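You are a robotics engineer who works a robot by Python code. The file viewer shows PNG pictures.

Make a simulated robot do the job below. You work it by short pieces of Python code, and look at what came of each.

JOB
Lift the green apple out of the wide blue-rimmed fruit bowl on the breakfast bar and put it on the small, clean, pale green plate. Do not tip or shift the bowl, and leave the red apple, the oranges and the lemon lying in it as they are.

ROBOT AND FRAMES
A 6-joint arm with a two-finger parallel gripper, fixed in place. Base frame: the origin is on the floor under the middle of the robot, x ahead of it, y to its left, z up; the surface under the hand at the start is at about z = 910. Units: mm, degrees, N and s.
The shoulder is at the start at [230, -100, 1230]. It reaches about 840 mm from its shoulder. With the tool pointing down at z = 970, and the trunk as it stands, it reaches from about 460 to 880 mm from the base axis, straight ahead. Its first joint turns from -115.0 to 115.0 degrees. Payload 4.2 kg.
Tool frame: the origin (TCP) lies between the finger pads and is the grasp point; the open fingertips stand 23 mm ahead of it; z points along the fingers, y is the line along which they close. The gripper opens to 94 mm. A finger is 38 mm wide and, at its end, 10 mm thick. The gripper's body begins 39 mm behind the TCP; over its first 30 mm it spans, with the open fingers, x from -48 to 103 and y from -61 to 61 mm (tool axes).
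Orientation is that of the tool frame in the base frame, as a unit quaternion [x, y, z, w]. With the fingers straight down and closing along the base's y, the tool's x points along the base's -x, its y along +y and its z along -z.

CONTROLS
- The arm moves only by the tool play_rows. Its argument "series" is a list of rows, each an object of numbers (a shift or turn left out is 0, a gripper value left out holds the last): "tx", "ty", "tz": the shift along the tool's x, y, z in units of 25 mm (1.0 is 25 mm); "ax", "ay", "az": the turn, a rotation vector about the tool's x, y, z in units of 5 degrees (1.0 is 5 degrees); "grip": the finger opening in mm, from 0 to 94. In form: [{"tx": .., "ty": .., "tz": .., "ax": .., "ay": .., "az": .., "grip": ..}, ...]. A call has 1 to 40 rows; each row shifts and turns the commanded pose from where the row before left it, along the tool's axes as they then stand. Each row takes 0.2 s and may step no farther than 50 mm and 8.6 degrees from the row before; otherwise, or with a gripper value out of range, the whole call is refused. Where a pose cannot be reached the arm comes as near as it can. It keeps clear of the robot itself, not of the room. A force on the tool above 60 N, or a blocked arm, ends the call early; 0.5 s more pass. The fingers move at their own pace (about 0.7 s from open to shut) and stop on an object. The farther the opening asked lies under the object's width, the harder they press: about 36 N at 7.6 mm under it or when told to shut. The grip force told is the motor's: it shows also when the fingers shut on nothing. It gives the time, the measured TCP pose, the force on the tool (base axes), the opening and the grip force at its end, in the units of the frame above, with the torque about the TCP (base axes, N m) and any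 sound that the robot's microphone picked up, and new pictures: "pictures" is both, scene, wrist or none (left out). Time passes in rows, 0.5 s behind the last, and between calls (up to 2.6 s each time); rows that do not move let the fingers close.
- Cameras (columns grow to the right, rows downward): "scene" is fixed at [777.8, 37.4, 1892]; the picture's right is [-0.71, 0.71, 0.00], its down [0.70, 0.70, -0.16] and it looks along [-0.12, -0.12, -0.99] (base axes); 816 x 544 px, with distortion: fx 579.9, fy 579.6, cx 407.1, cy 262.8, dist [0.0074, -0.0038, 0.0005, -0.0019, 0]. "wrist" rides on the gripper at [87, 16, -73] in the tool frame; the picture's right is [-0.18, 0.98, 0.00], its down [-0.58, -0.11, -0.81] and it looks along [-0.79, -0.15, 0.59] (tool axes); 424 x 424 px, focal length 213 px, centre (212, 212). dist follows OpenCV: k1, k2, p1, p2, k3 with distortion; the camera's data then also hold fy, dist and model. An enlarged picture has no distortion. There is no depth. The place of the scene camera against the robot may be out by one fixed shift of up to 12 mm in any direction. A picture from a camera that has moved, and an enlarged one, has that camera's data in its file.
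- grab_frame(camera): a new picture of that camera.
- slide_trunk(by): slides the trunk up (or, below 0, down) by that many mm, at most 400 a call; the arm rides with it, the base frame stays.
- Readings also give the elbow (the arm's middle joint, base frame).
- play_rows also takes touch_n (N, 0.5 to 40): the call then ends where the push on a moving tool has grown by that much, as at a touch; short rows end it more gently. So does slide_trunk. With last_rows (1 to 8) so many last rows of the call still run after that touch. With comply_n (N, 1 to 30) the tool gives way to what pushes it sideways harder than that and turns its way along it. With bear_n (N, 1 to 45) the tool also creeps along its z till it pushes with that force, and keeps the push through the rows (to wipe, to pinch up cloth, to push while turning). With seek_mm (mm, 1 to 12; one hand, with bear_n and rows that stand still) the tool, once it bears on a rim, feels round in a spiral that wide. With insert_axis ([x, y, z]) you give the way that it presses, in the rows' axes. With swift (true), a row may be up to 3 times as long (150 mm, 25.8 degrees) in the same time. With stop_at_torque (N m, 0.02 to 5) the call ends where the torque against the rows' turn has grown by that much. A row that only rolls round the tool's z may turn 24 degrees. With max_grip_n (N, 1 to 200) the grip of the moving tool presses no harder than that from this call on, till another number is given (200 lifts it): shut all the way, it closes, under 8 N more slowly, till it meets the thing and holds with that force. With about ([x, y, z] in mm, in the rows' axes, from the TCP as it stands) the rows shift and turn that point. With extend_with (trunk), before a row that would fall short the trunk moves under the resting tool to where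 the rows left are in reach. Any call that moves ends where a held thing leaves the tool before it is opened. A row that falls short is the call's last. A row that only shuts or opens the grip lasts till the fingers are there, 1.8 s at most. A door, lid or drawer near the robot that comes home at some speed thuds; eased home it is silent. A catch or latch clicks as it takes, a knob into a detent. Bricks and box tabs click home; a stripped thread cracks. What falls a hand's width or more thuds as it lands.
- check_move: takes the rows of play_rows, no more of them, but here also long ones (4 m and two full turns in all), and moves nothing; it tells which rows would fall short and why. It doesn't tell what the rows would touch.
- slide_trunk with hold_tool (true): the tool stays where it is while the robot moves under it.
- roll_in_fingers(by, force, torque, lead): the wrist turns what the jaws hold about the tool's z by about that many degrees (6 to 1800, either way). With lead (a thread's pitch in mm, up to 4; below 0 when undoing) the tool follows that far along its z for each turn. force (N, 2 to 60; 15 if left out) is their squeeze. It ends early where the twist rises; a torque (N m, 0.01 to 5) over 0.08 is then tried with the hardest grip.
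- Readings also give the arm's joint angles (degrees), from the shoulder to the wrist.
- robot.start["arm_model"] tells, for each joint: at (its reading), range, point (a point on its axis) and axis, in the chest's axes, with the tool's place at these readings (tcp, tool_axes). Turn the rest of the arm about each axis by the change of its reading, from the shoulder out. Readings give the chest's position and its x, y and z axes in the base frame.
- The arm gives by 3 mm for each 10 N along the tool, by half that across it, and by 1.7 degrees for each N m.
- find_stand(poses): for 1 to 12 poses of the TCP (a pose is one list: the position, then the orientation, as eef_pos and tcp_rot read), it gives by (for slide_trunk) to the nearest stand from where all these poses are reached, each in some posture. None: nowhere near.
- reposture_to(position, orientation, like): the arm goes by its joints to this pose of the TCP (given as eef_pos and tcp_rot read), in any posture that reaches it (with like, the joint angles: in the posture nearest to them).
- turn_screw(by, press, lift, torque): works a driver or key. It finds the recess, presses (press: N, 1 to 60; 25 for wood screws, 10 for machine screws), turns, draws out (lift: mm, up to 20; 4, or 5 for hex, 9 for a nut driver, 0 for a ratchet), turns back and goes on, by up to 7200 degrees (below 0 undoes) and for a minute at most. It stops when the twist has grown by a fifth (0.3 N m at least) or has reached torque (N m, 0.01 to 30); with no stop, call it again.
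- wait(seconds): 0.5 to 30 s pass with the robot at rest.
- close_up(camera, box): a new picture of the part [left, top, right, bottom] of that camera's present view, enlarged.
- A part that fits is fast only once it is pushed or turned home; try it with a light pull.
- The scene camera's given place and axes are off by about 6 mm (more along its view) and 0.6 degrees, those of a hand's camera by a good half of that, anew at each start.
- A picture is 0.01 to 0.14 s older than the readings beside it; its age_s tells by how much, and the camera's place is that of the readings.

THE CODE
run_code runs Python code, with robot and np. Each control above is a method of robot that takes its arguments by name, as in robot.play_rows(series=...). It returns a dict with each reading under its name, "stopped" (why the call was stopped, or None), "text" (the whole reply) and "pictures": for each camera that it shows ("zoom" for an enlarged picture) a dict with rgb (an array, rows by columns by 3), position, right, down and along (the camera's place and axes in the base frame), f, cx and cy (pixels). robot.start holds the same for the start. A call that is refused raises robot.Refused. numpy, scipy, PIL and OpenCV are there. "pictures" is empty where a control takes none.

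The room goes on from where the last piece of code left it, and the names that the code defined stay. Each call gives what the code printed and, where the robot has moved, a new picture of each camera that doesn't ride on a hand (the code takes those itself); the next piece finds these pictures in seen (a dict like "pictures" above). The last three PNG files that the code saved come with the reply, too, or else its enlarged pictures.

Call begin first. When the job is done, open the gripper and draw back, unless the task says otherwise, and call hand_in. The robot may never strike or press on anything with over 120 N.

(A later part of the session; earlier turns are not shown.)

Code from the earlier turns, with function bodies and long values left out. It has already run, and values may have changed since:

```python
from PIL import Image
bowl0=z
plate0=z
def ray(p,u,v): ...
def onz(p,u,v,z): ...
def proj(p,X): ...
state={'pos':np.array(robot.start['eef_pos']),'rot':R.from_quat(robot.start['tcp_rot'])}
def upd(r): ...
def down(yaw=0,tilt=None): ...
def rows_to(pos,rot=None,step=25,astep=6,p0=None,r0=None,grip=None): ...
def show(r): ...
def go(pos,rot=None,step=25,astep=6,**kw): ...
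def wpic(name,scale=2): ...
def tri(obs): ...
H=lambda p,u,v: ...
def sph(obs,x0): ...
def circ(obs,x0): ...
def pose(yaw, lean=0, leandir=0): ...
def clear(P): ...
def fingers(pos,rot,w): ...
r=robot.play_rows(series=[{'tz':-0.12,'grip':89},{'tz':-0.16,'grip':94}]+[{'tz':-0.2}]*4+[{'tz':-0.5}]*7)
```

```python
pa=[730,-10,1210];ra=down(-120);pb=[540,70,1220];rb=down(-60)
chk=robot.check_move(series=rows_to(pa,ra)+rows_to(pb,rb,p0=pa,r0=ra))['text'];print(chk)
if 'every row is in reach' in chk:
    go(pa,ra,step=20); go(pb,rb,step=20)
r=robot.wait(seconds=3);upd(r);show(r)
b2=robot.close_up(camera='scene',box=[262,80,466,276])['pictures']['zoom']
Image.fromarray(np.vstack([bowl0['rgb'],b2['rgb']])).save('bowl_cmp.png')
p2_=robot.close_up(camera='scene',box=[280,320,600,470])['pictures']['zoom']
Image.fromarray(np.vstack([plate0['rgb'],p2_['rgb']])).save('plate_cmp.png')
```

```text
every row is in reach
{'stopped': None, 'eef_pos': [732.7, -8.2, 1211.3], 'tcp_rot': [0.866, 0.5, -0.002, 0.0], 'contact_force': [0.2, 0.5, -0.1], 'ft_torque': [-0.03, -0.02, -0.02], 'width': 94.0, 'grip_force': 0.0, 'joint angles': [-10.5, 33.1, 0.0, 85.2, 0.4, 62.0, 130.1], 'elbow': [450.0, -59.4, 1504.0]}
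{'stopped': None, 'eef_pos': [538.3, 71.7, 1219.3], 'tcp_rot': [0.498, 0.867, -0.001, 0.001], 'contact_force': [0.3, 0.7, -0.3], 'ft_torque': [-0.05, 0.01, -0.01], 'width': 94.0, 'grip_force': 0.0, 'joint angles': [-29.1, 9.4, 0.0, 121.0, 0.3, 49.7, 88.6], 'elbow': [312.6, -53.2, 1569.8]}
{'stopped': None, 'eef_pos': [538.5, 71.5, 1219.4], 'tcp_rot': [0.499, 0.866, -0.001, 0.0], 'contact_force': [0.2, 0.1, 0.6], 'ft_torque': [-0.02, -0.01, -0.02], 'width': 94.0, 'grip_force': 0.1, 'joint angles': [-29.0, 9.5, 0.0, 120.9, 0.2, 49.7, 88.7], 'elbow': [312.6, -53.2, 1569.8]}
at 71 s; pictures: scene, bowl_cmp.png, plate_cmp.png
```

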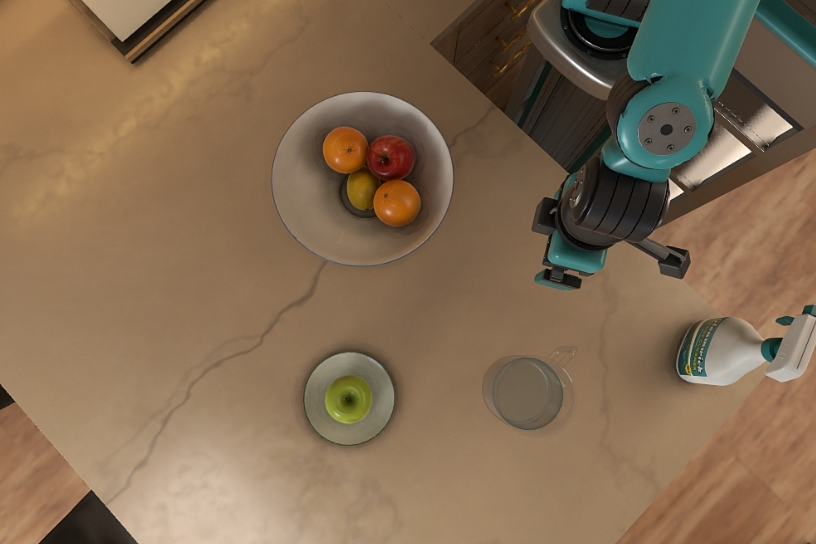

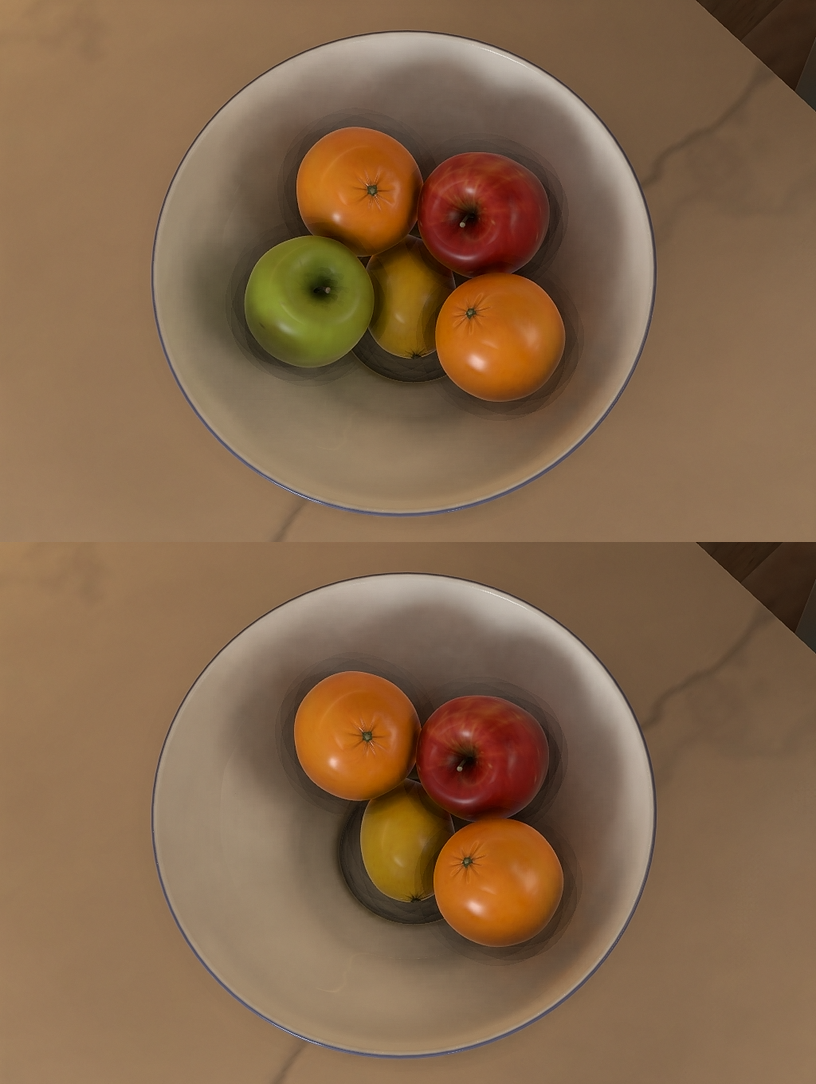

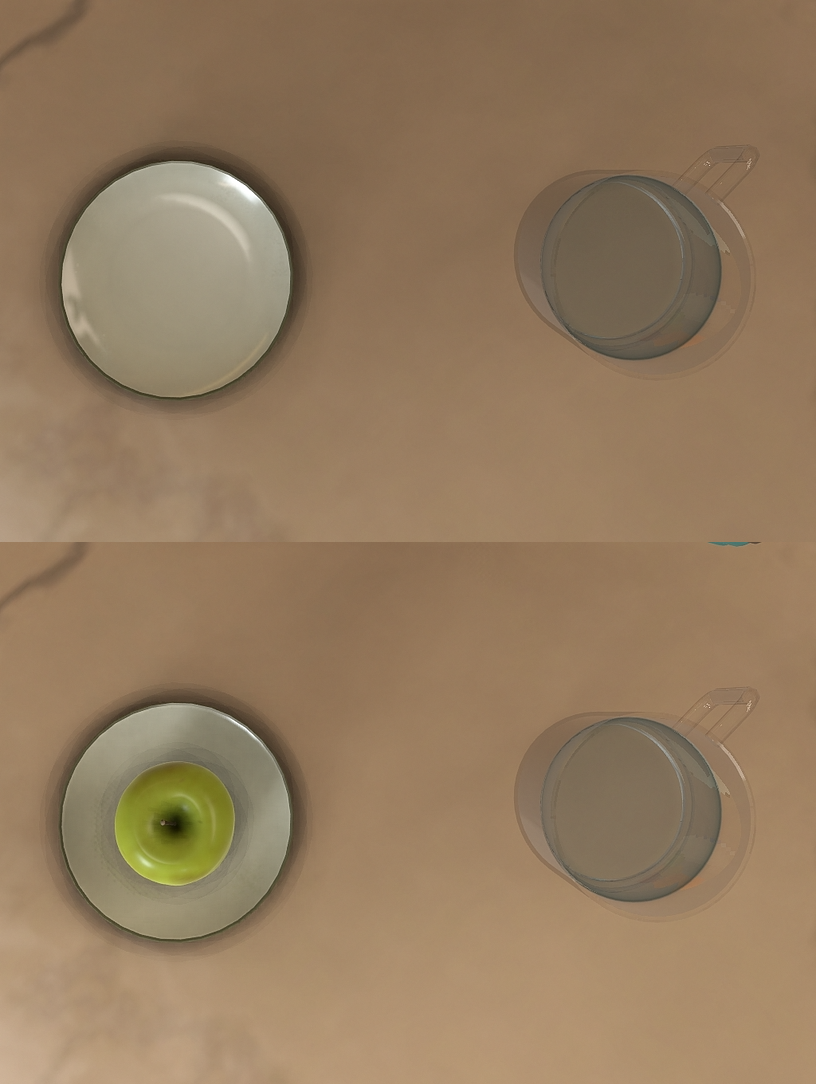

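Request:
hand_in()

```text
Handed in.
```

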